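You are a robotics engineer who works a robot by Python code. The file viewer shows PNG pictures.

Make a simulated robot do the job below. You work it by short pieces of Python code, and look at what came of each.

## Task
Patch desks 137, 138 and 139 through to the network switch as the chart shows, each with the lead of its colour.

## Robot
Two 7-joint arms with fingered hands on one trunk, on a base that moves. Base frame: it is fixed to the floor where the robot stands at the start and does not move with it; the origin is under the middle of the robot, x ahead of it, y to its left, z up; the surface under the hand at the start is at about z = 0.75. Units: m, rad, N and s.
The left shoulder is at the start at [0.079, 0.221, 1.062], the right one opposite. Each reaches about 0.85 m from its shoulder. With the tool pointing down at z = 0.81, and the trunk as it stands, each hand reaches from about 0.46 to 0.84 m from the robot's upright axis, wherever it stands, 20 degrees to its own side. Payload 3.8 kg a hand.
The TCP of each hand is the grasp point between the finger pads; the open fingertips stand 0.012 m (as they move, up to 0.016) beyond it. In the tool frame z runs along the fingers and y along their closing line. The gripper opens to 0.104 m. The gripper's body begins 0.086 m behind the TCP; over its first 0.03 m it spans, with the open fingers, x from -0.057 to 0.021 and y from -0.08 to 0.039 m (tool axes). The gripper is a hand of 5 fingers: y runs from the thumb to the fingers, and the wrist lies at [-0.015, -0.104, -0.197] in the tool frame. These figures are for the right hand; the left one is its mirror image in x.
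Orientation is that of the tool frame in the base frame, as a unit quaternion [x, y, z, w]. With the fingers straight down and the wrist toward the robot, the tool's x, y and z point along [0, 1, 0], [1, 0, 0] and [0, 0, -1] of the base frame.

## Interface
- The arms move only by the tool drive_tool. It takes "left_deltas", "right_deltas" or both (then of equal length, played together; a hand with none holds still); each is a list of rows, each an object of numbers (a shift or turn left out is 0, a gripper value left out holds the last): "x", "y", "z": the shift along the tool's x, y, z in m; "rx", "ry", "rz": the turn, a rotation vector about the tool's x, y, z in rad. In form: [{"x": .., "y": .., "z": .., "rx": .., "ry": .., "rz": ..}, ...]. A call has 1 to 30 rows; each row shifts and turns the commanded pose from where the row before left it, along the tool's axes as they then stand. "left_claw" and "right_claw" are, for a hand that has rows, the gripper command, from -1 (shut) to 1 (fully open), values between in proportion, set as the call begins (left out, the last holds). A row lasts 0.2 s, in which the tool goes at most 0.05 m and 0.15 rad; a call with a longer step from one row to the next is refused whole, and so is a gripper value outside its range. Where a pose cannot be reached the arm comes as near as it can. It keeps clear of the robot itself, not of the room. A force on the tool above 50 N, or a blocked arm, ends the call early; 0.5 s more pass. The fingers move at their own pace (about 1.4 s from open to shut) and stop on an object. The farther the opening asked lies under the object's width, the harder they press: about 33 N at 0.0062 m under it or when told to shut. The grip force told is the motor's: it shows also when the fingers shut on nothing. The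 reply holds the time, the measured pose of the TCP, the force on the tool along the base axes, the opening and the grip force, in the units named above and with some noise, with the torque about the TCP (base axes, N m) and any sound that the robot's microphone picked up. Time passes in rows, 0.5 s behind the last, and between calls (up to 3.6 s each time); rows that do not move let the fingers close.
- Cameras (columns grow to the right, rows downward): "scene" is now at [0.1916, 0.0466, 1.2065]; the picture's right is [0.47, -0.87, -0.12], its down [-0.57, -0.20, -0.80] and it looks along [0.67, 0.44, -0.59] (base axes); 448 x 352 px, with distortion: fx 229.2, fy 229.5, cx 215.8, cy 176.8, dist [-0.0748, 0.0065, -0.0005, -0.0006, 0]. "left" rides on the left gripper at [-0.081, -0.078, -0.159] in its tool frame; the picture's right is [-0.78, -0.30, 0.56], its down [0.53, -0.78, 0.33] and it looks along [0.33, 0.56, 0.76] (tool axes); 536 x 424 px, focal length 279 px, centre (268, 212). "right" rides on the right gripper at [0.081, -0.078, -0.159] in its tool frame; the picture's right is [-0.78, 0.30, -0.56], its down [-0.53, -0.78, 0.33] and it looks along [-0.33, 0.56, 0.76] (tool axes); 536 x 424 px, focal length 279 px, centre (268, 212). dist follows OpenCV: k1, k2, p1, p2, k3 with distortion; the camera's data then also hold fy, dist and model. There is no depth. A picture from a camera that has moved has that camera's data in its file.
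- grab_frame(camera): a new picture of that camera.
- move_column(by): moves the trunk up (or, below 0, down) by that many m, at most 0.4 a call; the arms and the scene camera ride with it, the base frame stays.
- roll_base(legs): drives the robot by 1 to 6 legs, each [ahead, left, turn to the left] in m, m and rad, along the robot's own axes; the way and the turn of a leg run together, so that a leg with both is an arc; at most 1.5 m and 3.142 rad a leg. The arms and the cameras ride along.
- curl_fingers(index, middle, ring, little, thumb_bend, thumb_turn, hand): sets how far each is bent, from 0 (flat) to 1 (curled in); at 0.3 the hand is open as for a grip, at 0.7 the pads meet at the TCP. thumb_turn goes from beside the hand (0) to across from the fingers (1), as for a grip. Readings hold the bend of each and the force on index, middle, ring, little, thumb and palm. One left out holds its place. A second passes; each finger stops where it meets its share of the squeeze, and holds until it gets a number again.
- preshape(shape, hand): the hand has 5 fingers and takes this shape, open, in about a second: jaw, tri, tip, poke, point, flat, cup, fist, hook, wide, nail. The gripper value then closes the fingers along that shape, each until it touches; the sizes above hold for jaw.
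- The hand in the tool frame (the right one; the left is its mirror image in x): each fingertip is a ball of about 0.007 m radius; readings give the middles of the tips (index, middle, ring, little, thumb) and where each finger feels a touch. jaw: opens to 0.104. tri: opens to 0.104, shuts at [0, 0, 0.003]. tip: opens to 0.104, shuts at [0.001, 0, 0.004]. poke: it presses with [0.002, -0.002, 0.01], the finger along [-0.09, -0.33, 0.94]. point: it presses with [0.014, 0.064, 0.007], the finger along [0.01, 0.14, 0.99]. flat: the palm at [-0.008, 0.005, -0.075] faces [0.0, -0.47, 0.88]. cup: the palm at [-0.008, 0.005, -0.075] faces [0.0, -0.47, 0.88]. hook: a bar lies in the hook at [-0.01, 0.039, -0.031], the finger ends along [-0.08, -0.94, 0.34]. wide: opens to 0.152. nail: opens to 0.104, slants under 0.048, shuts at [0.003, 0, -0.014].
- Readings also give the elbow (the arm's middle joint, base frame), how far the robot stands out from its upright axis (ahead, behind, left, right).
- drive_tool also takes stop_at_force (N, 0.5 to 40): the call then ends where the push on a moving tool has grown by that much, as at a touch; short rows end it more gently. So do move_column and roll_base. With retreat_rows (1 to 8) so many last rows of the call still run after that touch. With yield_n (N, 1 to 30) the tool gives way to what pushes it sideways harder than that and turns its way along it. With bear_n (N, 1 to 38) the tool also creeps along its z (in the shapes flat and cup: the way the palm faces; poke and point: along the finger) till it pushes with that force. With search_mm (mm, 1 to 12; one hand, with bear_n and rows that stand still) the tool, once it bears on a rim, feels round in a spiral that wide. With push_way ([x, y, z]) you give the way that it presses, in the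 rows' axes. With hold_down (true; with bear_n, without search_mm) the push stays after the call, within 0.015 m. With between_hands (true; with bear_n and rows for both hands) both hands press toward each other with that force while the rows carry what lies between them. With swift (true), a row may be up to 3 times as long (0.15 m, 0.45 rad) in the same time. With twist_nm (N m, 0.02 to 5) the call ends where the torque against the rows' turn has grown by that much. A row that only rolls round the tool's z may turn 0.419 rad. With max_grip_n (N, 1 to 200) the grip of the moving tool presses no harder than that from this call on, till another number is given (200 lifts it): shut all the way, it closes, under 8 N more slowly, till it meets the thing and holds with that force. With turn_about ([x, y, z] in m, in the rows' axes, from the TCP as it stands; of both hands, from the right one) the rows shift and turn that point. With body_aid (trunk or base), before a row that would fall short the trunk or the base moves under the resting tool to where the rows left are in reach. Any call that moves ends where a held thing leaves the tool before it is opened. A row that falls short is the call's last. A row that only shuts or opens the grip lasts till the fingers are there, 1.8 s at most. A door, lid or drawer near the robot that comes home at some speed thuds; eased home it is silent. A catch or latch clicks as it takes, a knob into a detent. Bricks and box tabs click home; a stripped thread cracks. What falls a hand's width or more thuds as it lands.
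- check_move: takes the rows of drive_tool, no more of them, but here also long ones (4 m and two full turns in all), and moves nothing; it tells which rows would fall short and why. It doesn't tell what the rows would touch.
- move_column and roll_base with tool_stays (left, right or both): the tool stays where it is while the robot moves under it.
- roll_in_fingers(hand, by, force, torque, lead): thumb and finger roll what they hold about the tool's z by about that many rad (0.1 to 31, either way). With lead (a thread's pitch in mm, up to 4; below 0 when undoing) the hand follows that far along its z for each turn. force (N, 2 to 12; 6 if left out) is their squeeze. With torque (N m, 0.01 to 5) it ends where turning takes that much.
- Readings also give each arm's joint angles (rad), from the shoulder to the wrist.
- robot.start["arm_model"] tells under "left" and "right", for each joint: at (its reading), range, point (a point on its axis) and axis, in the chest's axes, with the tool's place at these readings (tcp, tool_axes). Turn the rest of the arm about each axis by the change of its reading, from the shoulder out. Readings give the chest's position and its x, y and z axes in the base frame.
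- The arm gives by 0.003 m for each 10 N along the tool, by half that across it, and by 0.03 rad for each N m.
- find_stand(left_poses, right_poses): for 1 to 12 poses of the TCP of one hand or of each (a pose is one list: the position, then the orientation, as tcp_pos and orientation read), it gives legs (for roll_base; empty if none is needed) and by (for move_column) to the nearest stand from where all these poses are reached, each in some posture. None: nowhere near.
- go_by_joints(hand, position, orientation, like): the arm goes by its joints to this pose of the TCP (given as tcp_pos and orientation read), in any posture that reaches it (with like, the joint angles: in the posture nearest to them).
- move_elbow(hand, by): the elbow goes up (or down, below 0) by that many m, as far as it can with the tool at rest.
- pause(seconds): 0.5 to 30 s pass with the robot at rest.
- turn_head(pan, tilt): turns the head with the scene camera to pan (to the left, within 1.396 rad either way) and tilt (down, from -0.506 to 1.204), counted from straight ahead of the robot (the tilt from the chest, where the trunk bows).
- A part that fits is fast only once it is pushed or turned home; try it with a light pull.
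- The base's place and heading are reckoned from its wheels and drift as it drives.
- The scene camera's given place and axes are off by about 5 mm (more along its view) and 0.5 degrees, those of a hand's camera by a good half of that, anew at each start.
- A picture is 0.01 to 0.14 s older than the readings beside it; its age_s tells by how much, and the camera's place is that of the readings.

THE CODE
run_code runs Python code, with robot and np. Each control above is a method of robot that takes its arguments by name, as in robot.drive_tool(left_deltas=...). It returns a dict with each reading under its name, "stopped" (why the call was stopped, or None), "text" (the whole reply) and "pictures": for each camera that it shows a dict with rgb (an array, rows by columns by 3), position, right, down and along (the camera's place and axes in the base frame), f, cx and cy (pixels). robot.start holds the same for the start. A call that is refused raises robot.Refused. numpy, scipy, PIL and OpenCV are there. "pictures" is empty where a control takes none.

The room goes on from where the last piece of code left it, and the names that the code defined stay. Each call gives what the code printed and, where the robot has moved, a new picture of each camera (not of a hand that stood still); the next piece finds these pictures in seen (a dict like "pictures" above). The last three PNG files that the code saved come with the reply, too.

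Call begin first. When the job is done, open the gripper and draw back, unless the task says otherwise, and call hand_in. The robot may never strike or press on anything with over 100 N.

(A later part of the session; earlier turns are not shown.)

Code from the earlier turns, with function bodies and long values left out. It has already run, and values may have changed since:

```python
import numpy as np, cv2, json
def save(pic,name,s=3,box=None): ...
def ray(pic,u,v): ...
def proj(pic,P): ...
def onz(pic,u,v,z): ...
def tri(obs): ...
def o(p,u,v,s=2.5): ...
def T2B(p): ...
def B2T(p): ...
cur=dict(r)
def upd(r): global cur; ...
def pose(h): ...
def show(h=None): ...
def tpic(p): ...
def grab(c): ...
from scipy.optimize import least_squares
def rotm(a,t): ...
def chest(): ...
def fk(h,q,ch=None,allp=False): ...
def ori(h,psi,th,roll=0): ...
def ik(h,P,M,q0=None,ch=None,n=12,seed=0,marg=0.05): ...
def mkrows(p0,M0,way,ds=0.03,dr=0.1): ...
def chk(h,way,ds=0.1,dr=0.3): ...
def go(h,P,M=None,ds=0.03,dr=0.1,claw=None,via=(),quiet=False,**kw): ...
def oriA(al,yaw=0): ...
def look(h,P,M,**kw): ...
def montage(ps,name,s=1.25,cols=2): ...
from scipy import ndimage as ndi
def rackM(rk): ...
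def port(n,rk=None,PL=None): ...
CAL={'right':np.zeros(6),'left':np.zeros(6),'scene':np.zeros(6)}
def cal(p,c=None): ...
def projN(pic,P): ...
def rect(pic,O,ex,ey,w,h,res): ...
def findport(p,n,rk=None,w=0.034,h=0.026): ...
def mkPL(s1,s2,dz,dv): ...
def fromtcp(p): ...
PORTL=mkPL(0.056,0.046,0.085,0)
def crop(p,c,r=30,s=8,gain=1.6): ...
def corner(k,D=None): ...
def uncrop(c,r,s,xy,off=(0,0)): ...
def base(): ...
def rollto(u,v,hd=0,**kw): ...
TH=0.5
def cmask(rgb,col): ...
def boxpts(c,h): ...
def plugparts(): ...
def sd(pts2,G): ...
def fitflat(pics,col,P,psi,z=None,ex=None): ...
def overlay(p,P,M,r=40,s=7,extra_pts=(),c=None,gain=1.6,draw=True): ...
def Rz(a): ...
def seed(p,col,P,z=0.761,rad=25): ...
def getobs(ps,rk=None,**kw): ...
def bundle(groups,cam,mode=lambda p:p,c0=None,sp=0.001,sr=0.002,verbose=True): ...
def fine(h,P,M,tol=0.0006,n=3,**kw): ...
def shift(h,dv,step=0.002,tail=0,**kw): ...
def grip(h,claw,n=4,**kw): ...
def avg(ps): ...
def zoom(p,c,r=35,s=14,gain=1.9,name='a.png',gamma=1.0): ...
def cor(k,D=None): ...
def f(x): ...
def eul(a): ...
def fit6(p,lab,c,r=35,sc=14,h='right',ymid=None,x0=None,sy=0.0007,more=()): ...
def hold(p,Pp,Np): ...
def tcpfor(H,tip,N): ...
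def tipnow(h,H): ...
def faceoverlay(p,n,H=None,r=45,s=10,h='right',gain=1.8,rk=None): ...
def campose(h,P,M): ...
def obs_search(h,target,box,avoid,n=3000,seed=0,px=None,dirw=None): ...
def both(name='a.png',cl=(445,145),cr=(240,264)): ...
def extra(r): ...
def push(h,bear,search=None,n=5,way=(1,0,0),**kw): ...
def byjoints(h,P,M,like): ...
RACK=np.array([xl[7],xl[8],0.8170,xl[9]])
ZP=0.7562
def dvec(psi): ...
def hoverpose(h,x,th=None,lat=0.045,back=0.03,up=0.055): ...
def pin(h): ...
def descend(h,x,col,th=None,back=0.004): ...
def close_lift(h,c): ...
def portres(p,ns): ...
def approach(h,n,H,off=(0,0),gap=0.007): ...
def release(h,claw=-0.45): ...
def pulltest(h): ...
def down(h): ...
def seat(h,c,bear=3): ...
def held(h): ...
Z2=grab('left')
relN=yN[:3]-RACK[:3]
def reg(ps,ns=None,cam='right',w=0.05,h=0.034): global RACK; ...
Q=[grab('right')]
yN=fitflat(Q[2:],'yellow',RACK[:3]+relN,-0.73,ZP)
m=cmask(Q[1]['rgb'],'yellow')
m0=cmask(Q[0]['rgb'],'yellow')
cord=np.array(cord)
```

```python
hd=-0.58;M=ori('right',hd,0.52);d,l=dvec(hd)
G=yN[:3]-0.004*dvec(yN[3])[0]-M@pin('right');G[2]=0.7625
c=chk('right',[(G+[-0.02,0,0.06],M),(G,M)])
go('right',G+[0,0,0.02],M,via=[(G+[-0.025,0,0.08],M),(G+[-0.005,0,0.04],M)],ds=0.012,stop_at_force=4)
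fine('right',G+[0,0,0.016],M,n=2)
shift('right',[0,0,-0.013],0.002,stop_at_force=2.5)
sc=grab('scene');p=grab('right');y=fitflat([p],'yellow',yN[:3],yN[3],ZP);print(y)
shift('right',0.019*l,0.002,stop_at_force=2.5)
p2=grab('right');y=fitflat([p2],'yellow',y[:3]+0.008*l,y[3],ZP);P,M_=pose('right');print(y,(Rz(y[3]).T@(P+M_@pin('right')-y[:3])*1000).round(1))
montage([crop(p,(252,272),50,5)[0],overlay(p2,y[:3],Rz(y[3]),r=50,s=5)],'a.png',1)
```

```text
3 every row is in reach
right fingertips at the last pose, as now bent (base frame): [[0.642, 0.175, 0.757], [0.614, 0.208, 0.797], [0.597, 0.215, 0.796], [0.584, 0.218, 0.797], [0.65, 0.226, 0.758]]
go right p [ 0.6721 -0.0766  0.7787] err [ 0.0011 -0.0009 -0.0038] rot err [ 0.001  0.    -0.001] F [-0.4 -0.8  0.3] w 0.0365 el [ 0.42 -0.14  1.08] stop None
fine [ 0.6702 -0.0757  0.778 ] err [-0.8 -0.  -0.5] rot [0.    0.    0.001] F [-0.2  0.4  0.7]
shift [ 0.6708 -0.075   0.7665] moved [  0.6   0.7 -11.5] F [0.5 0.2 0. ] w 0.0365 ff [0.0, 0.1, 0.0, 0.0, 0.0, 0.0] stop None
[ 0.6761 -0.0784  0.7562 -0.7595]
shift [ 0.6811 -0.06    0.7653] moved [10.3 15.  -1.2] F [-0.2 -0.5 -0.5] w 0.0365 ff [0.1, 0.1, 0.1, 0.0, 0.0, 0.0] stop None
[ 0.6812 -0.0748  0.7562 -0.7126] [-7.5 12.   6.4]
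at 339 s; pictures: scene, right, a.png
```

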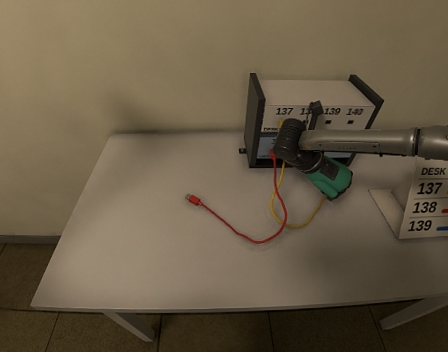

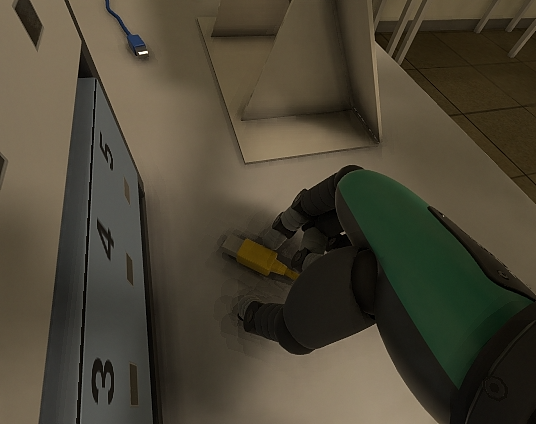

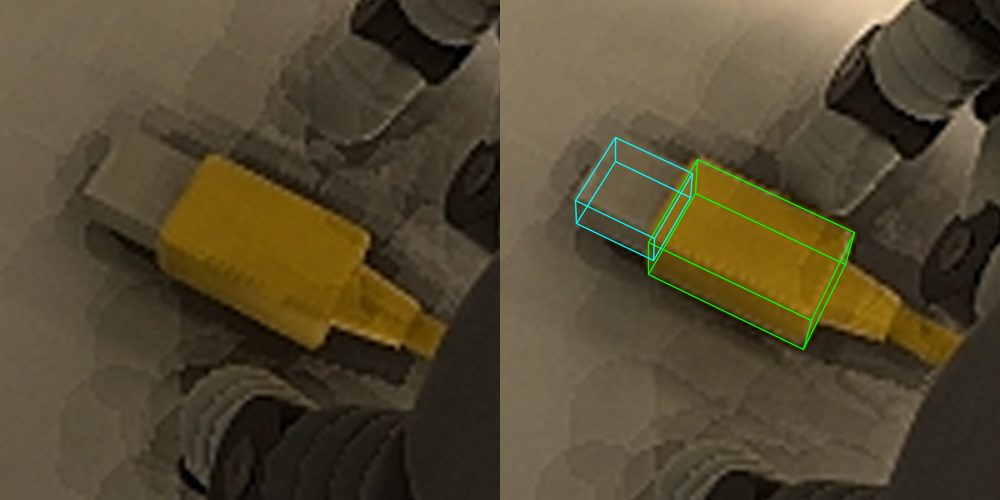

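```python
grip('right',-0.5,3)
shift('right',0.004*d-0.003*l,0.001,stop_at_force=2.5)
r=shift('right',[0,0,-0.008],0.0007,stop_at_force=2.5);print(r.get('right_touch'))
p2=grab('right');y=fitflat([p2],'yellow',y[:3]+0.004*l,y[3],ZP);P,M_=pose('right');print(y,(Rz(y[3]).T@(P+M_@pin('right')-y[:3])*1000).round(1))
def seat(h,c,bear=3,g=13):
    r=upd(robot.drive_tool(**{h+'_deltas':[{}]*4},bear_n=bear,push_way=down(h)));print('bear',pose(h)[0],B2T(r[h+'_mean force']).round(1),r[h+'_finger forces'],r.get(h+'_touch'))
    a=grab(h)
    r=grip(h,-1,6,max_grip_n=6,bear_n=bear,push_way=down(h));print(r.get(h+'_touch'))
    r=grip(h,-1,2,max_grip_n=10);print(r.get(h+'_touch'))
    b=avg([grab(h) for i in range(3)])
    r=shift(h,[0,0,0.015],0.003,tail=3,max_grip_n=g);print(r.get(h+'_touch'))
    e=avg([grab(h) for i in range(3)])
    montage([crop(p,c,45,5,1.9)[0] for p in(a,b,e)],'a.png',1,3)
    return b,e
Y3,Y4=seat('right',(252,272))
```

```text
grip w 0.0254 g 0.1 ff [0.0, 0.1, 0.0, 0.0, 0.0, 0.1] F [-0.1  0.1 -0.1] p [ 0.6812 -0.0601  0.7654] tips [-0.0002, 0.0195, 0.0036] [0.0001, -0.0198, 0.0029] None
shift [ 0.6829 -0.0628  0.7671] moved [ 1.7 -2.7  1.7] F [0.  0.  0.3] w 0.0264 ff [0.0, 0.0, 0.1, 0.1, 0.1, 0.1] stop None
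shift [ 0.6821 -0.0647  0.7622] moved [-0.8 -2.  -4.9] F [-0.3  0.1  0.8] w 0.0276 ff [0.0, 0.0, 0.0, 0.1, 0.8, 0.0] stop stopped in row 9 (right hand): the force on the tool changed by as much as was asked; the commanded pose now lies on the row's line, as far along as the tool got
[None, None, None, None, [-0.0055, -0.0218, 0.0111]]
[ 0.6893 -0.069   0.7562 -0.6342] [-6.  -0.2  3.3]
bear [ 0.6819 -0.0647  0.7622] [-0.4 -0.2  2.8] [0.0, 0.0, 0.0, 0.0, 2.5, 0.0] [None, None, None, None, [-0.0049, -0.0232, 0.0105]]
grip w 0.0058 g 6.3 ff [6.6, 0.0, 0.0, 0.0, 9.3, 0.0] F [0.  0.8 3. ] p [ 0.6825 -0.0637  0.7618] tips [0.0011, 0.0117, 0.0053] [0.0009, -0.0141, 0.0045] None
[[0.0012, 0.0077, 0.0045], None, None, None, [-0.0003, -0.0104, 0.0065]]
grip w 0.0081 g 9.9 ff [11.1, 0.1, 0.1, 0.0, 12.4, 0.1] F [0.  0.4 2.7] p [ 0.6826 -0.0638  0.7614] tips [0.002, 0.0114, 0.0032] [0.0014, -0.0128, 0.0024] None
[[0.0012, 0.0071, 0.0041], None, None, None, [0.0011, -0.0088, 0.0042]]
shift [ 0.6832 -0.0638  0.7768] moved [ 0.6  0.1 15.4] F [ 0.  -0.3 -0.2] w 0.0052 ff [6.6, 0.0, 0.0, 0.0, 6.6, 0.1] stop None
[[0.0006, 0.0077, 0.0053], None, None, None, [0.0013, -0.0072, 0.0043]]
at 350 s; pictures: scene, right, a.png
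```

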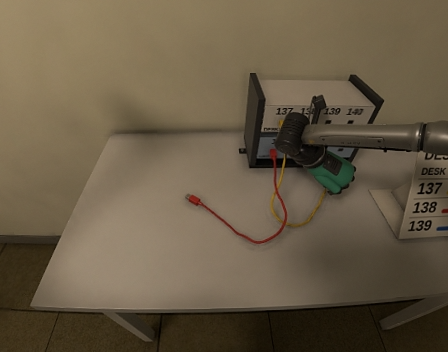

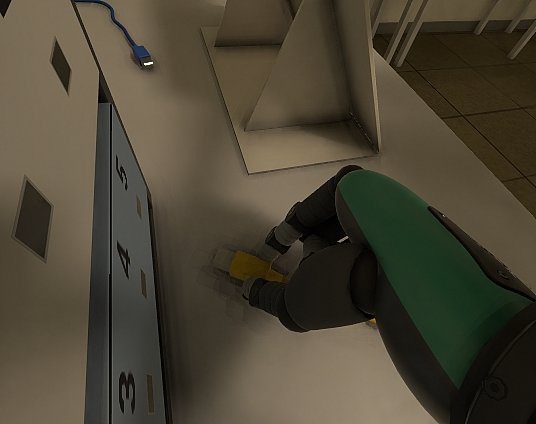

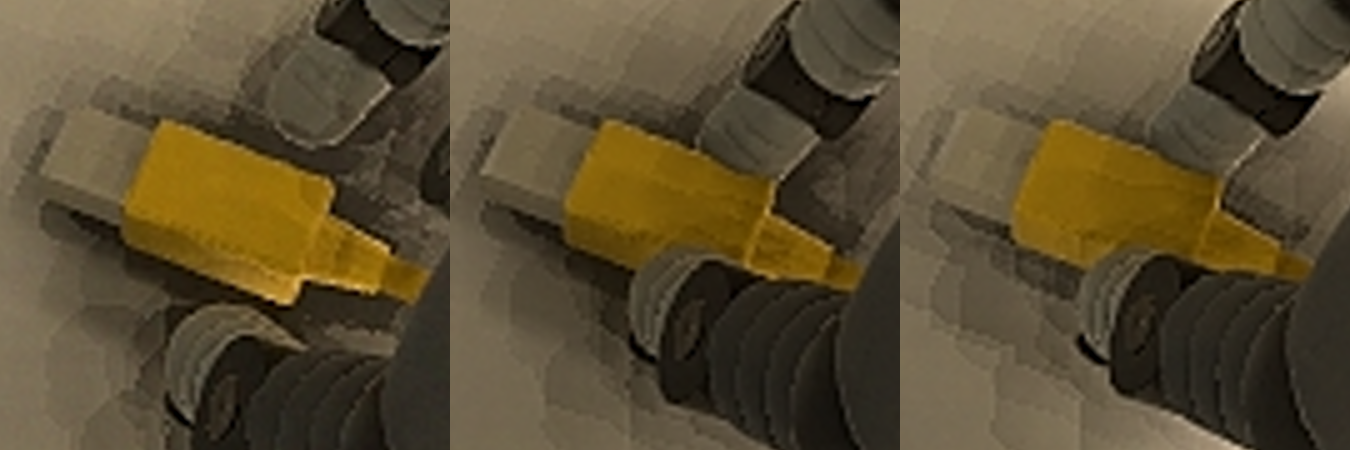

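```python
pre=port('4')+np.array([-0.06,0,0.004])
go('right',pre,ori('right',RACK[3],TH),via=[([0.678,-0.062,0.795],ori('right',-0.3,0.52))],ds=0.008,dr=0.05)
upd(robot.pause(seconds=1.0));print(cur['right_fingertips'][0],cur['right_fingertips'][4],cur.get('right_touch'),cur['right_finger forces'])
Y5=avg([grab('right') for i in range(4)])
zoom(Y5,(246,266),name='a.png',gain=1.9);zoom(Y3,(246,266),name='b.png',gain=2.1)
portres(Y5,['139','140','3','4','5'])
```

```text
go right p [ 0.6879 -0.0555  0.8215] err [-0.0017  0.0003 -0.0004] rot err [-0.009  0.001 -0.002] F [0.3 0.3 0.5] w 0.0056 el [ 0.38 -0.19  1.11] stop None
[0.0003, 0.0121, 0.0052] [0.0031, -0.0127, 0.0042] [[0.0026, 0.0079, 0.0052], None, None, None, [0.0018, -0.0064, 0.0034]] [6.6, 0.0, 0.0, 0.0, 6.7, 0.1]
139 px res [-2.2 -1.8] on face mm [-0.   0.7  2. ]
140 px res [-0.9 -2.5] on face mm [-0.   0.7  2. ]
3 px res [-1.5  0.9] on face mm [-0.   1.   1.4]
4 px res [-0.7 -0.3] on face mm [-0.   0.7  1.6]
5 px res [-0.6 -0.5] on face mm [-0.   0.9  1.8]
at 354 s; pictures: scene, right, a.png, b.png
```

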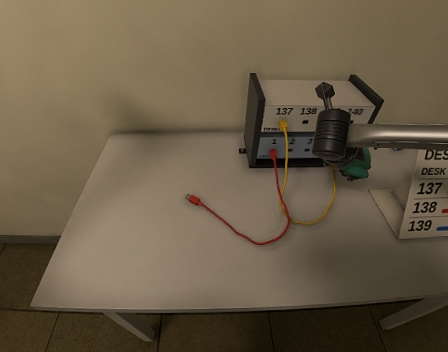

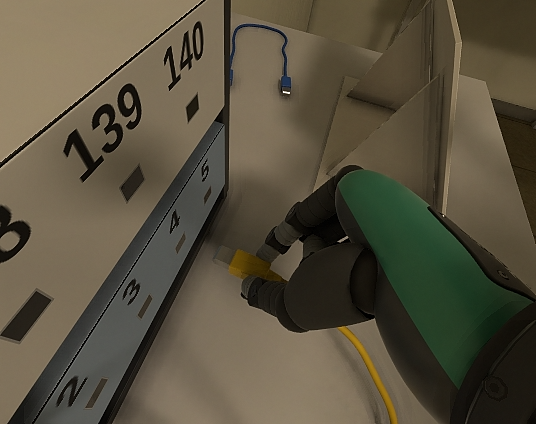

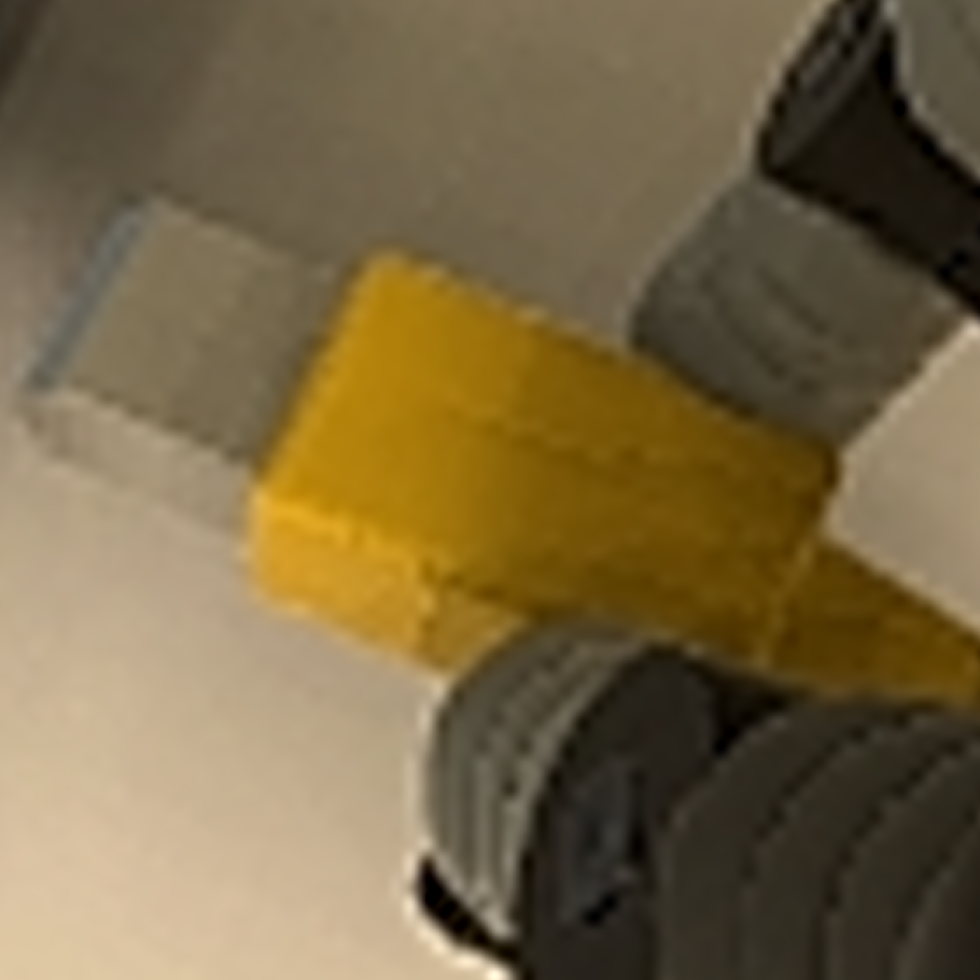

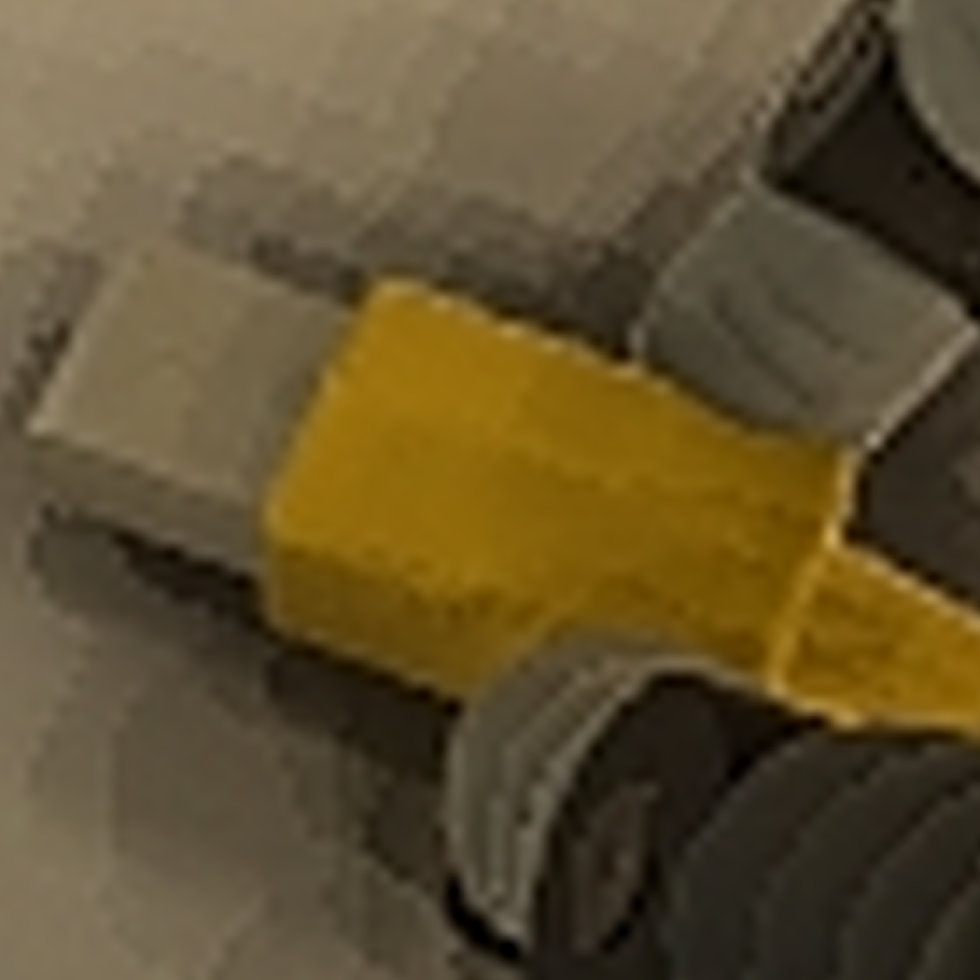

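```python
Pb,Nb=fit6(Y3,dict(tFR=(380,272),tBR=(858,450),tFL=(262,518),bFL=(268,620),ntL=(30,430),ctR=(150,245),ctL=(58,435),cbL=(58,505),rtL=(262,510)),(246,266),ymid=np.array([0.001,-0.0008,0.0042]),x0=np.r_[y,0,0])
Pa,Na=fit6(Y5,dict(tFR=(380,245),tBR=(848,455),tFL=(250,490),bFL=(245,585),ntR=(125,205),ntL=(28,385),ctR=(155,198),ctL=(58,388),cbL=(50,455),rtL=(245,462)),(246,266),ymid=np.array([0.002,0.0005,0.0043]))
print(port('4'))
montage([overlay(Y3,Pb,Nb,r=40,s=8,gain=1.9),overlay(Y5,Pa,Na,r=40,s=8,gain=1.9)],'a.png',1)
```

```text
plug [ 0.6909 -0.0685  0.7562] yaw,pitch,roll [-0.617 -0.031  0.076] sig [0.0002 0.0005 0.0012 0.0139 0.0279 0.0324] rms 0.71
 pinch in plug frame [-7.2 -0.2  2.3] tip [ 0.7117 -0.0833  0.7554]
plug [ 0.6983 -0.0562  0.8161] yaw,pitch,roll [-0.08  -0.005  0.055] sig [0.0002 0.0005 0.0012 0.0131 0.0267 0.0314] rms 0.91
 pinch in plug frame [-8.   0.9  2.5] tip [ 0.7238 -0.0582  0.816 ]
[ 0.7496 -0.0558  0.8179]
at 354 s; pictures: a.png
```

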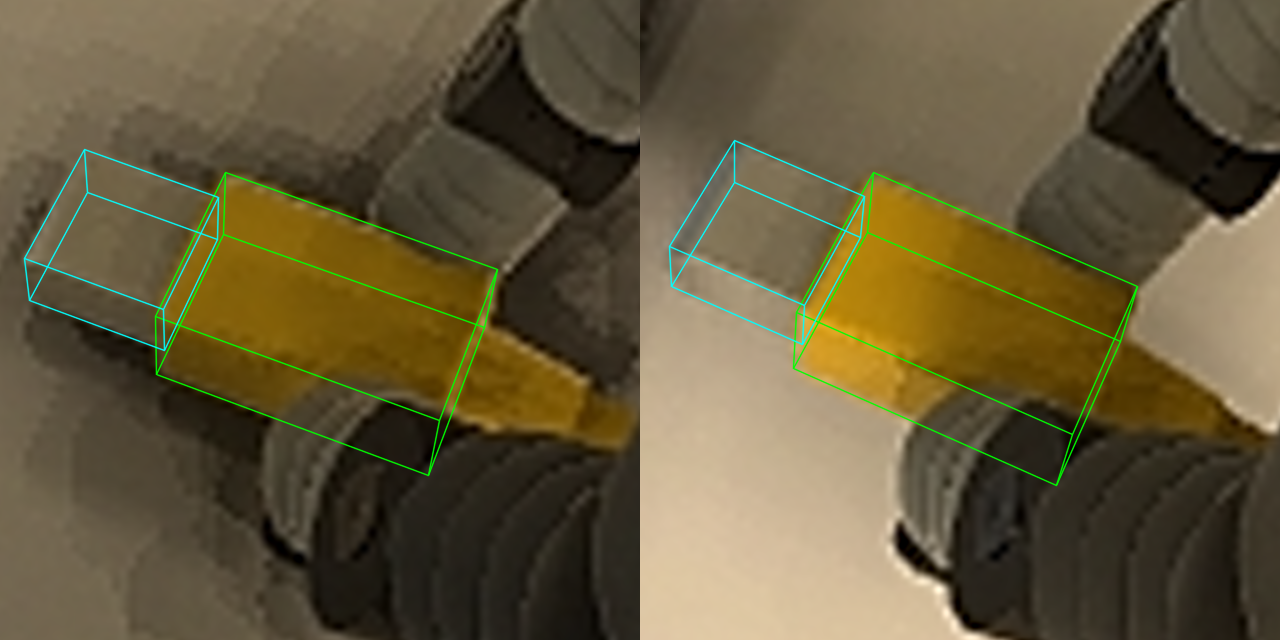

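```python
H=hold(Y5,Pa+[0,-0.0005,0],eul([-0.08,0.015,0.015]))
Y6=approach('right','4',H)
r=shift('right',[0.013,0,0],0.0006,stop_at_force=2,max_grip_n=15)
print('tip-port',((tipnow('right',H)-port('4'))*1000).round(1))
Y7=grab('right')
montage([faceoverlay(p,'4',H,r=40,s=8,gain=1.8) for p in(Y6,Y7)],'a.png',1)
```

```text
go right p [ 0.6954 -0.0567  0.8234] err [-0.0004 -0.001   0.    ] rot err [ 0.009 -0.004 -0.002] F [-0.2  0.3 -0.6] w 0.0059 el [ 0.37 -0.19  1.11] stop None
go right p [ 0.7077 -0.0542  0.8252] err [0.0009 0.0015 0.0018] rot err [-0.    -0.003 -0.   ] F [ 0.6 -0.2  0. ] w 0.0059 el [ 0.38 -0.18  1.11] stop None
fine [ 0.7054 -0.0548  0.8229] err [-1.4  0.9 -0.5] rot [-0.01  -0.001 -0.003] F [0.5 0.3 0.6]
tip-port [-8.4  0.7 -0.4]
shift [ 0.7165 -0.0574  0.8221] moved [11.1 -2.7 -0.8] F [-0.9 -0.5  0.2] w 0.0057 ff [7.3, 0.1, 0.0, 0.0, 6.8, 0.0] stop stopped in row 18 (right hand): the force on the tool changed by as much as was asked; the commanded pose now lies on the row's line, as far along as the tool got
tip-port [ 2.7 -1.9 -1.1]
at 363 s; pictures: scene, right, a.png
```

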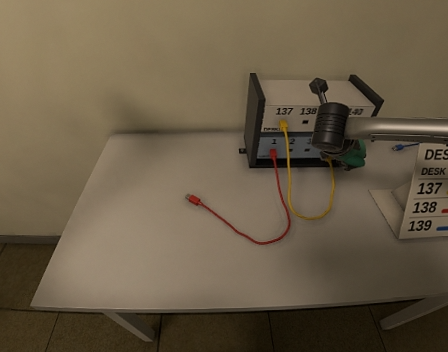

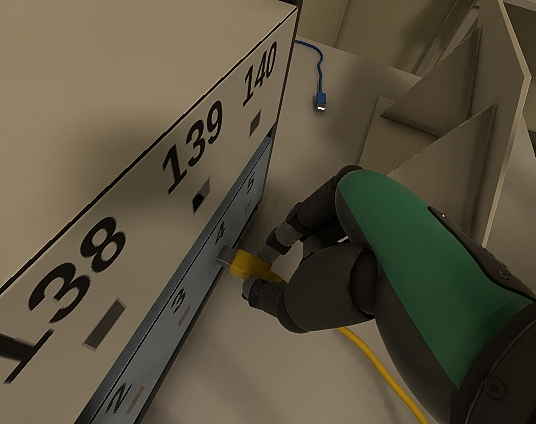

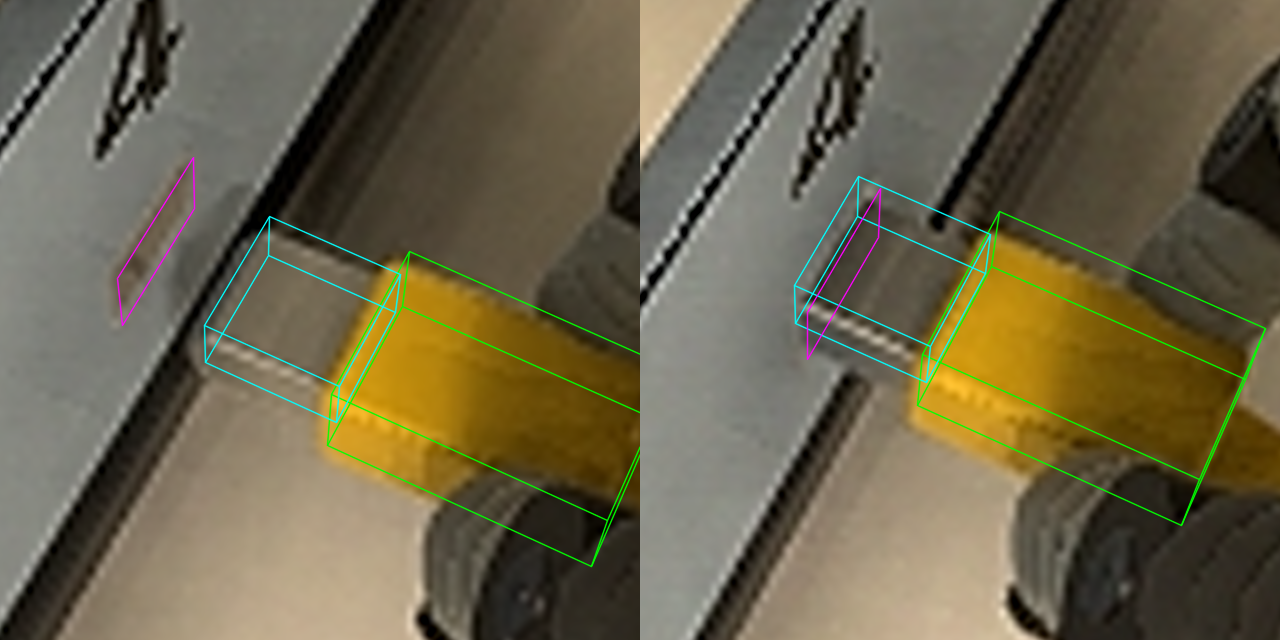

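```python
r=push('right',17,3)
print('tip-port',((tipnow('right',H)-port('4'))*1000).round(1),r['right_fingertips'][0],r['right_fingertips'][4],r['right_moment'])
Y8=grab('right');montage([faceoverlay(p,'4',None,r=40,s=8,gain=1.8) for p in(Y7,Y8)],'a.png',1)
```

```text
push [ 0.7287 -0.0567  0.822 ] moved [12.2  0.7 -0.1] F [-7.  -1.8  0.7] w 0.0071 ff [15.0, 0.0, 0.0, 0.0, 15.1, 0.0] stop stopped in row 5 (right hand): it sank and bears again, or is held from two sides; the commanded pose is now the measured one t 368.1
  >> the right tool went since the first touch: [0.0083, 0.0034, 0.0008]
  >> heard: snap
tip-port [14.7 -1.1 -2.5] [0.0013, 0.0115, 0.0041] [0.0023, -0.0126, 0.0027] [-0.01, -0.01, 0.02]
at 368 s; pictures: scene, right, a.png
```

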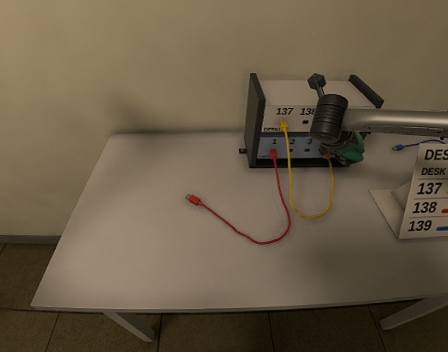

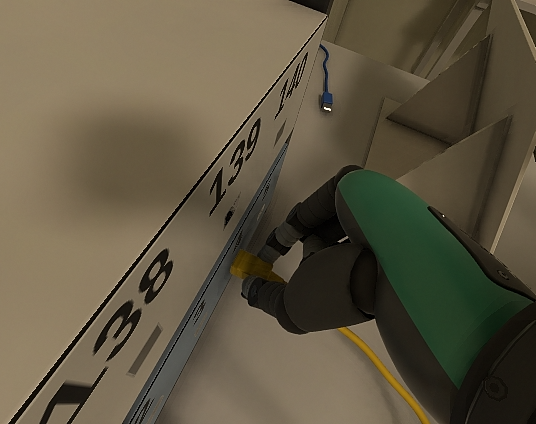

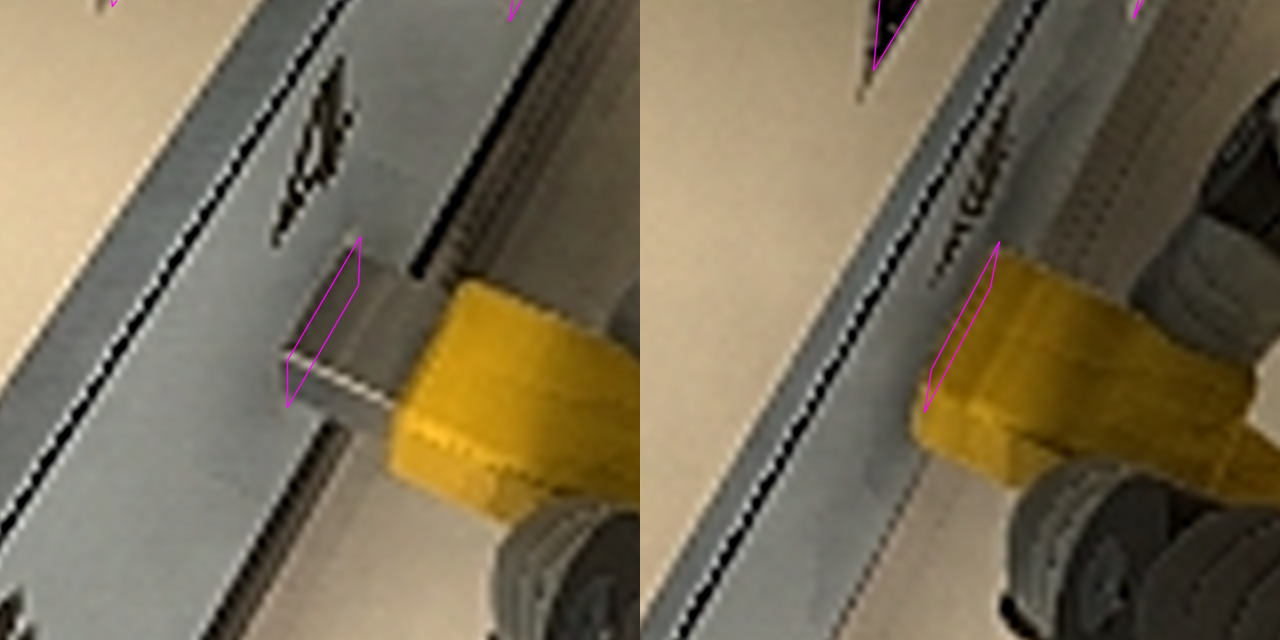

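```python
F=pulltest('right')
if F[0]>1.5:
    release('right')
    Y9=grab('right');montage([crop(Y9,projN(cal(Y9),port('4')),50,7,1.8)[0]],'a.png',1,1)
```

```text
shift [ 0.7276 -0.0571  0.8238] moved [-1.1 -0.4  1.8] F [0.6 1.9 0.9] w 0.0066 ff [14.5, 0.1, 0.1, 0.0, 16.4, 0.0] stop None
pull [0.6 2.2 1.1] [ 0.7274 -0.0572  0.8236]
shift [ 0.7283 -0.0587  0.8239] moved [ 1.  -1.5  0.3] F [1.7 2.1 1.3] w 0.0078 ff [14.0, 0.0, 0.0, 0.0, 15.9, 0.0] stop stopped in row 7 (right hand): the force on the tool changed by as much as was asked; the commanded pose now lies on the row's line, as far along as the tool got
pull [ 2.3  1.8 -0.2] [ 0.7283 -0.0587  0.8239]
grip w 0.0273 g 0.1 ff [0.0, 0.1, 0.1, 0.1, 0.0, 0.0] F [0.5 0.3 0.1] p [ 0.7274 -0.059   0.8247] tips [-0.001, 0.0219, 0.0045] [0.0008, -0.022, 0.0036] None
go right p [ 0.6766 -0.0589  0.893 ] err [-0.0008  0.0001 -0.0017] rot err [0. 0. 0.] F [-0.3 -0.1  0. ] w 0.0273 el [ 0.35 -0.2   1.13] stop None
at 379 s; pictures: scene, right, a.png
```

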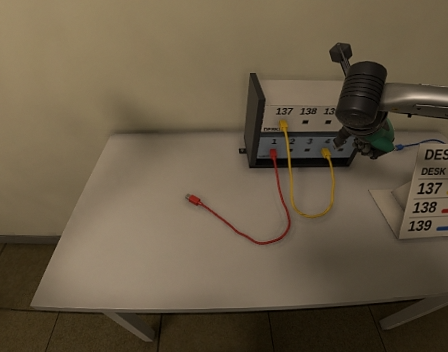

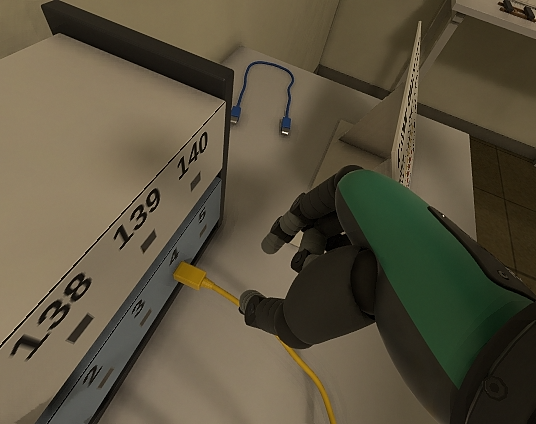

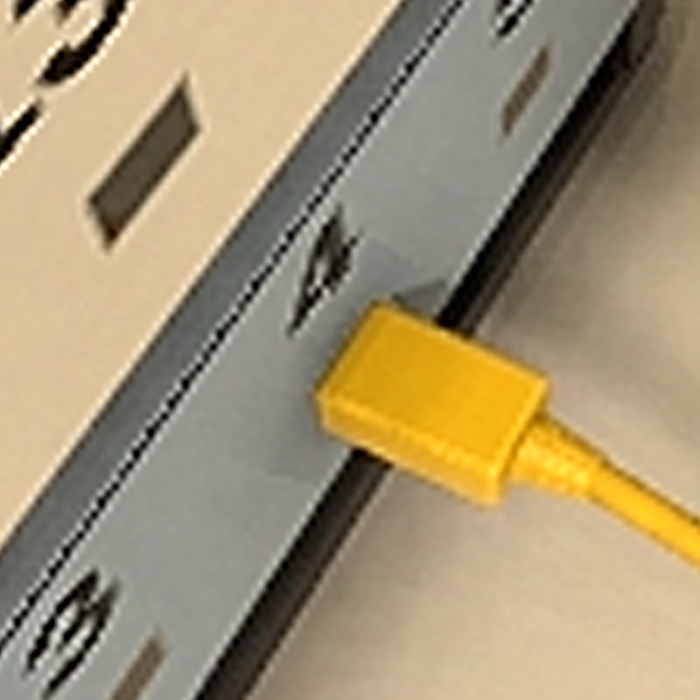

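```python
go('right',[0.60,-0.08,1.14],oriA(0.1,0.1),via=[([0.63,-0.06,1.0],ori('right',0.4,0.3))])
rollto(0.09,-0.42)
upd(robot.turn_head(pan=0.15,tilt=0.5))
show()
B0=grab('right')
```

```text
go right p [ 0.5991 -0.0807  1.1398] err [-0.0009 -0.0007 -0.0002] rot err [-0.001 -0.005  0.002] F [-0.4 -0.2  0.3] w 0.0272 el [ 0.25 -0.25  1.14] stop None
base [ 0.0942 -0.4057  0.01  ] None
left p [ 0.6382 -0.0039  1.1276] x [-0.101  0.995 -0.004] z [ 0.154  0.011 -0.988] F [-0.   1.2 -0.6] w 0.0356 g 0.0 ff [0.1, 0.0, 0.0, 0.1, 0.1, 0.0]
   q [2.203, 1.316, -1.302, 1.71, -1.745, 1.482, -2.681] elbow [0.257 0.092 1.11 ]
right p [ 0.605  -0.7163  1.1395] x [-0.121  0.993 -0.001] z [ 0.103  0.012 -0.995] F [ 0.3 -0.3 -0.7] w 0.0272 g 0.1 ff [0.1, 0.1, 0.0, 0.1, 0.0, 0.0]
   q [2.618, 1.281, -1.689, 1.843, -1.51, 1.468, -2.667] elbow [ 0.254 -0.898  1.142]
   stopped: None t 388.0
at 388 s; pictures: scene, right, left
```

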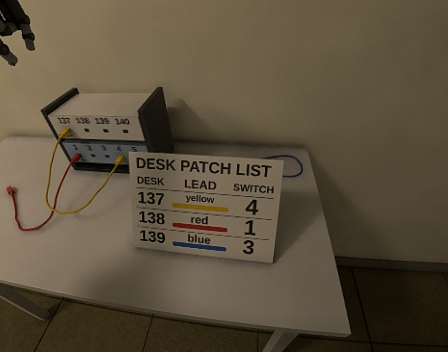

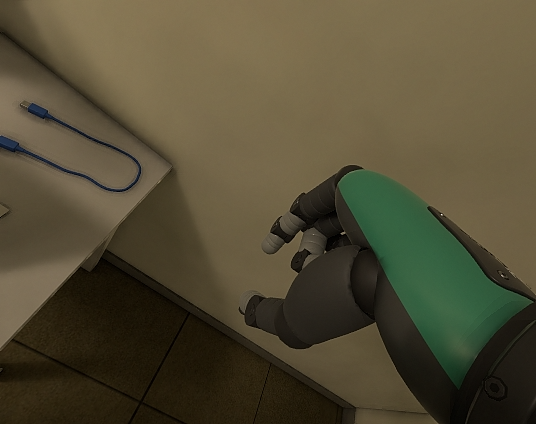

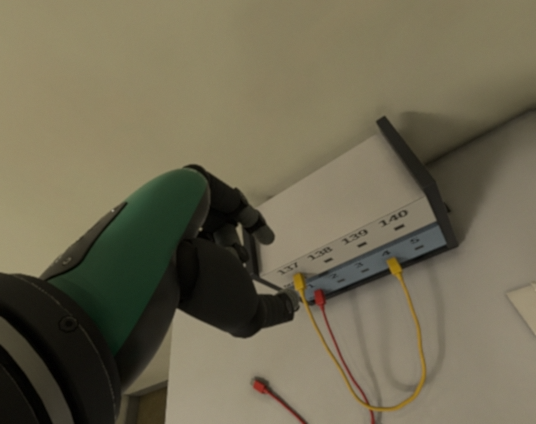

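```python
B1=look('right',[0.68,-0.46,1.10],oriA(0.0,0.1))
B2=look('right',[0.76,-0.42,1.02],oriA(-0.05,0.3))
sc=grab('scene')
montage([B1,B2],'a.png',1.25)
for n,P in(('BF',[0.838,-0.352,ZP]),('BN',[0.752,-0.378,ZP])):
    for p in(B1,B2):
        print(n,fitflat([p],'blue',seed(p,'blue',P,z=ZP,rad=25),1.85,ZP))
```

```text
go right p [ 0.6834 -0.461   1.1016] err [ 0.0034 -0.001   0.0016] rot err [-0.002 -0.001 -0.   ] F [ 0.2  0.5 -0.1] w 0.0272 el [ 0.39 -0.74  1.22] stop None
go right p [ 0.7572 -0.4184  1.0187] err [-0.0028  0.0016 -0.0013] rot err [-0.004 -0.003  0.002] F [-0.7 -1.1 -0.7] w 0.0272 el [ 0.44 -0.69  1.17] stop None
BF [ 0.8394 -0.3459  0.7562  1.8373]
BF [ 0.8385 -0.3473  0.7562  1.859 ]
BN [ 0.7533 -0.3722  0.7562  1.8594]
BN [ 0.7524 -0.3738  0.7562  1.8593]
at 393 s; pictures: scene, right, a.png
```

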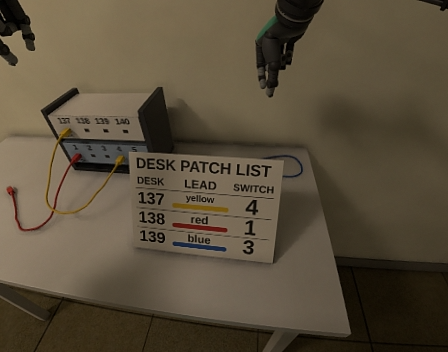

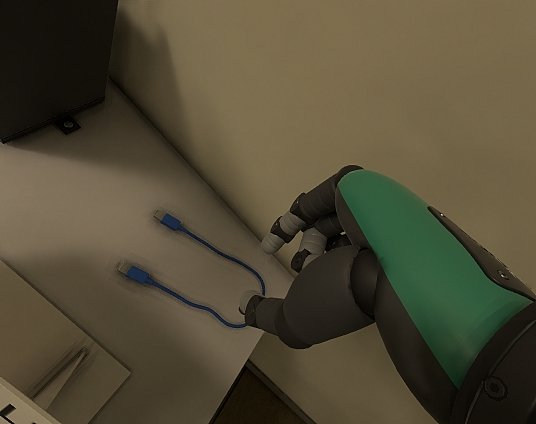

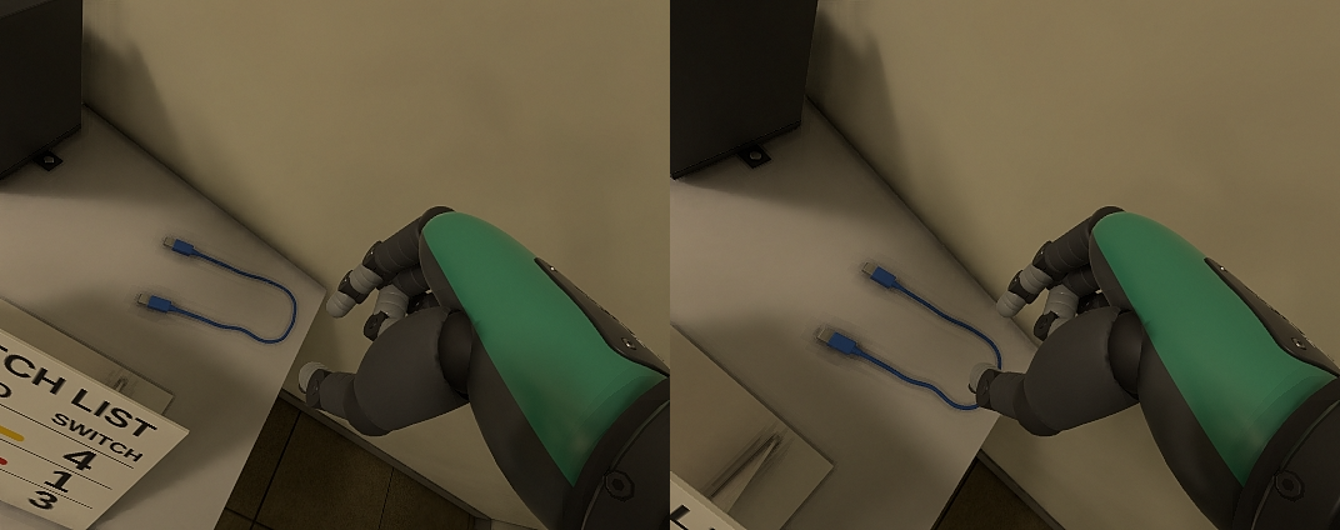

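```python
CT=onz(*o(cal(B1),189,432,1.25),0.942);print('chart top right',CT,onz(*o(cal(B1),0,322,1.25),0.942),'foot',onz(*o(cal(B2),833-670,467,1.25),0.753))
print('wall',onz(*o(cal(B1),325,289,1.25),0.7505),onz(*o(cal(B1),84,104,1.25),0.7505))
pts=[(200,257),(230,268),(262,278),(288,289),(296,305),(290,330),(272,342),(255,338),(238,328),(215,323),(195,314),(178,309)]
c3=np.array([onz(*o(cal(B1),a,b,1.25),0.753) for a,b in pts]);print('cord length',np.linalg.norm(np.diff(c3,axis=0),axis=1).sum())
bF=np.array([0.8385,-0.347,ZP,1.855]);bN=np.array([0.7526,-0.3735,ZP,1.859])
def chartpts(dv):
    s,t=np.meshgrid(np.linspace(0,1,20),np.linspace(0,1,30));return np.c_[(0.52+0.104*s).ravel(),(-0.475+dv+0.30*t).ravel(),(0.755+0.187*s).ravel()]
CP=chartpts(CT[1]+0.475)
def clear(h,q,CP,ch=None):
    P,M,pts=fk(h,q,ch,allp=True);el=pts[3];w=pts[5];sg=1 if h=='right' else -1
    d=lambda X:np.linalg.norm(CP[None]-np.atleast_2d(X)[:,None],axis=2).min()
    fa=el+np.linspace(0,1,20)[:,None]*(w-el)
    return dict(forearm=round(d(fa)-0.025,3),elbow=round(d(el)-0.07,3),wrist=round(d(w)-0.055,3),cam=round(d(P+M@[0.085*sg,-0.085,-0.168])-0.022,3),el=el.round(2))
for n,b in(('BF',bF),('BN',bN)):
    for th in(0.4,0.5):
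        M=ori('right',b[3],th);P=np.r_[b[:2],0.762]-0.006*dvec(b[3])[0]
        s=ik('right',P,M,q0=cur['right_joint angles'],n=1)
        print(n,th,[ (q.round(2),clear('right',q,CP)) for q in s])
        chk('right',[(P+[0,-0.03,0.12],M),(P,M)])
```

```text
chart top right [ 0.6271 -0.4568  0.942 ] [ 0.629  -0.3067  0.942 ] foot [ 0.6666 -0.4584  0.753 ]
wall [ 0.9418 -0.5741  0.7505] [ 0.9334 -0.1115  0.7505]
cord length 0.4098885073448613
BF 0.4 []
4 right hand would fall short: row 4 (row 4: joint 7 at its end (1 is at the shoulder); short by 0.011 m and 0.0 rad; another posture of the arm reaches the last pose; with body_aid the robot looks for a place from which the rows are in reach)
right fingertips at the last pose, as now bent (base frame): [[0.926, 0.029, 0.758], [0.924, -0.009, 0.801], [0.933, -0.025, 0.802], [0.941, -0.035, 0.805], [0.892, 0.001, 0.759]]
BF 0.5 []
4 right hand would fall short: row 4 (row 4: joint 7 at its end (1 is at the shoulder); short by 0.031 m and 0.0 rad; the last pose is in reach with the trunk moved by -0.1 m; with body_aid the robot looks for a place from which the rows are in reach)
right fingertips at the last pose, as now bent (base frame): [[0.926, 0.03, 0.758], [0.927, -0.012, 0.799], [0.936, -0.028, 0.798], [0.943, -0.038, 0.799], [0.892, 0.002, 0.76]]
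BN 0.4 [(array([ 1.72,  0.41, -1.81,  1.25, -1.69,  0.54, -2.35]), {'forearm': np.float64(0.042), 'elbow': np.float64(0.253), 'wrist': np.float64(0.013), 'cam': np.float64(0.024), 'el': array([ 0.45, -0.71,  1.03])})]
4 every row is in reach
right fingertips at the last pose, as now bent (base frame): [[0.858, -0.03, 0.758], [0.857, -0.068, 0.801], [0.866, -0.083, 0.802], [0.873, -0.094, 0.805], [0.824, -0.058, 0.759]]
BN 0.5 [(array([ 1.67,  0.44, -1.76,  1.23, -1.56,  0.5 , -2.48]), {'forearm': np.float64(0.058), 'elbow': np.float64(0.257), 'wrist': np.float64(0.029), 'cam': np.float64(0.029), 'el': array([ 0.45, -0.72,  1.02])})]
4 every row is in reach
right fingertips at the last pose, as now bent (base frame): [[0.858, -0.029, 0.758], [0.859, -0.071, 0.799], [0.868, -0.086, 0.798], [0.876, -0.097, 0.799], [0.824, -0.057, 0.76]]
at 393 s; pictures: scene
```

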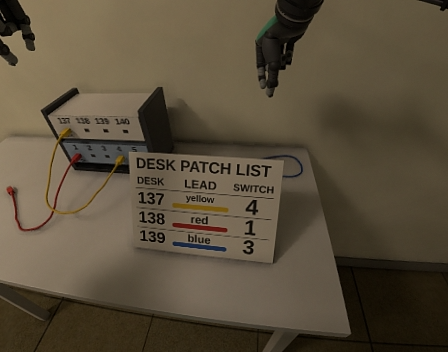

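```python
Ph,Mh=hoverpose('right',bN,lat=-0.003,back=0.035,up=0.04)
go('right',Ph+[0.01,0,0.13],Mh,claw=-0.5)
print(clear('right',cur['right_joint angles'],CP))
go('right',Ph+[0.005,0,0.05],Mh,ds=0.01,stop_at_force=4)
print(clear('right',cur['right_joint angles'],CP))
B3=look('right',Ph,Mh,ds=0.01,stop_at_force=4)
print(clear('right',cur['right_joint angles'],CP))
bN=fitflat([B3],'blue',bN[:3],bN[3],ZP);print(bN)
montage([overlay(B3,bN[:3],Rz(bN[3]))],'a.png',1,1)
```

```text
go right p [ 0.775  -0.4075  0.9259] err [-0.0004 -0.0013 -0.0003] rot err [ 0.005 -0.001 -0.   ] F [-0.4 -0.4  1.1] w 0.0247 el [ 0.44 -0.74  1.09] stop None
{'forearm': np.float64(0.165), 'elbow': np.float64(0.297), 'wrist': np.float64(0.135), 'cam': np.float64(0.164), 'el': array([ 0.44, -0.74,  1.09])}
go right p [ 0.7688 -0.4079  0.8453] err [-0.0016 -0.0017 -0.0009] rot err [-0.005 -0.002 -0.001] F [1.4 0.7 0.8] w 0.0247 el [ 0.44 -0.74  1.05] stop None
{'forearm': np.float64(0.107), 'elbow': np.float64(0.285), 'wrist': np.float64(0.077), 'cam': np.float64(0.091), 'el': array([ 0.44, -0.74,  1.05])}
go right p [ 0.7653 -0.4042  0.7966] err [-0.0001  0.002   0.0004] rot err [ 0.002 -0.001 -0.   ] F [ 0.1  0.3 -0.1] w 0.0247 el [ 0.44 -0.74  1.03] stop None
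{'forearm': np.float64(0.085), 'elbow': np.float64(0.274), 'wrist': np.float64(0.055), 'cam': np.float64(0.053), 'el': array([ 0.44, -0.74,  1.03])}
[ 0.7521 -0.372   0.7562  1.8565]
at 401 s; pictures: scene, right, a.png
```

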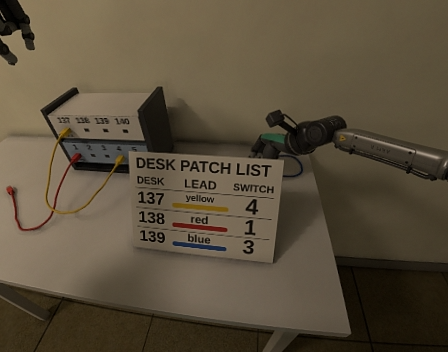

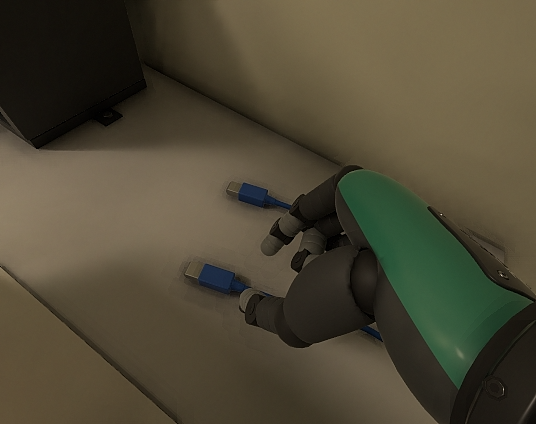

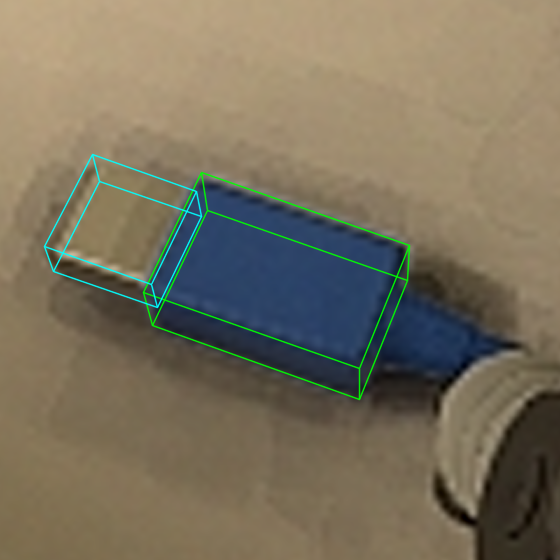

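```python
B4,bN=descend('right',bN,'blue')
print(clear('right',cur['right_joint angles'],CP))
B5,B6=seat('right',(252,272))
```

```text
go right p [ 0.7544 -0.3786  0.7812] err [ 0.     -0.0007  0.0007] rot err [0.003 0.005 0.004] F [-0.6  1.   0.1] w 0.0247 el [ 0.45 -0.72  1.03] stop None
fine [ 0.7549 -0.3779  0.7783] err [ 0.6  0.  -0.2] rot [-0.009 -0.003 -0.005] F [0.2 0.8 0.1]
shift [ 0.7551 -0.3773  0.768 ] moved [  0.2   0.6 -10.3] F [ 0.5 -0.2 -0.2] w 0.0247 ff [0.0, 0.0, 0.0, 0.1, 0.0, 0.0] stop None
refit [ 0.7526 -0.3733  0.7562  1.8647]
fine [ 0.7554 -0.3802  0.7658] err [ 0.6 -0.9 -2.2] rot [-0.003  0.004 -0.001] F [-0.1 -0.4  0. ]
shift [ 0.7556 -0.3815  0.7621] moved [ 0.2 -1.4 -3.7] F [-0.5  0.6  1.3] w 0.0275 ff [0.0, 0.0, 0.0, 0.1, 1.4, 0.0] stop stopped in row 11 (right hand): the force on the tool changed by as much as was asked; the commanded pose now lies on the row's line, as far along as the tool got
[None, None, None, None, [-0.0051, -0.0229, 0.0122]]
refit [ 0.7533 -0.3741  0.7562  1.8637] pinch in plug frame [-5.5  0.5  3.2]
{'forearm': np.float64(0.06), 'elbow': np.float64(0.257), 'wrist': np.float64(0.031), 'cam': np.float64(0.031), 'el': array([ 0.45, -0.72,  1.02])}
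bear [ 0.7563 -0.3802  0.7623] [ 0.  -0.3  2.4] [0.0, 0.0, 0.0, 0.0, 3.1, 0.1] [None, None, None, None, [-0.0062, -0.0233, 0.0123]]
grip w 0.0076 g 6.0 ff [6.4, 0.0, 0.1, 0.0, 9.2, 0.0] F [-0.4 -0.5  3.1] p [ 0.756  -0.3802  0.7621] tips [0.0016, 0.0122, 0.0048] [0.0013, -0.0129, 0.0028] None
[[0.001, 0.0073, 0.004], None, None, None, [-0.0012, -0.01, 0.006]]
grip w 0.0073 g 9.9 ff [9.4, 0.1, 0.0, 0.0, 12.4, 0.2] F [-0.9 -0.1  2.3] p [ 0.7559 -0.3803  0.7619] tips [0.0023, 0.0114, 0.0046] [0.0013, -0.0129, 0.0028] None
[[0.003, 0.007, 0.0041], None, None, None, [0.0007, -0.0092, 0.0048]]
shift [ 0.7547 -0.3822  0.7754] moved [-1.3 -1.9 13.5] F [ 0.1 -0.6  0.1] w 0.007 ff [6.5, 0.0, 0.1, 0.0, 6.5, 0.0] stop None
[[0.0011, 0.0074, 0.0046], None, None, None, [0.0004, -0.0083, 0.004]]
at 414 s; pictures: scene, right, a.png
```

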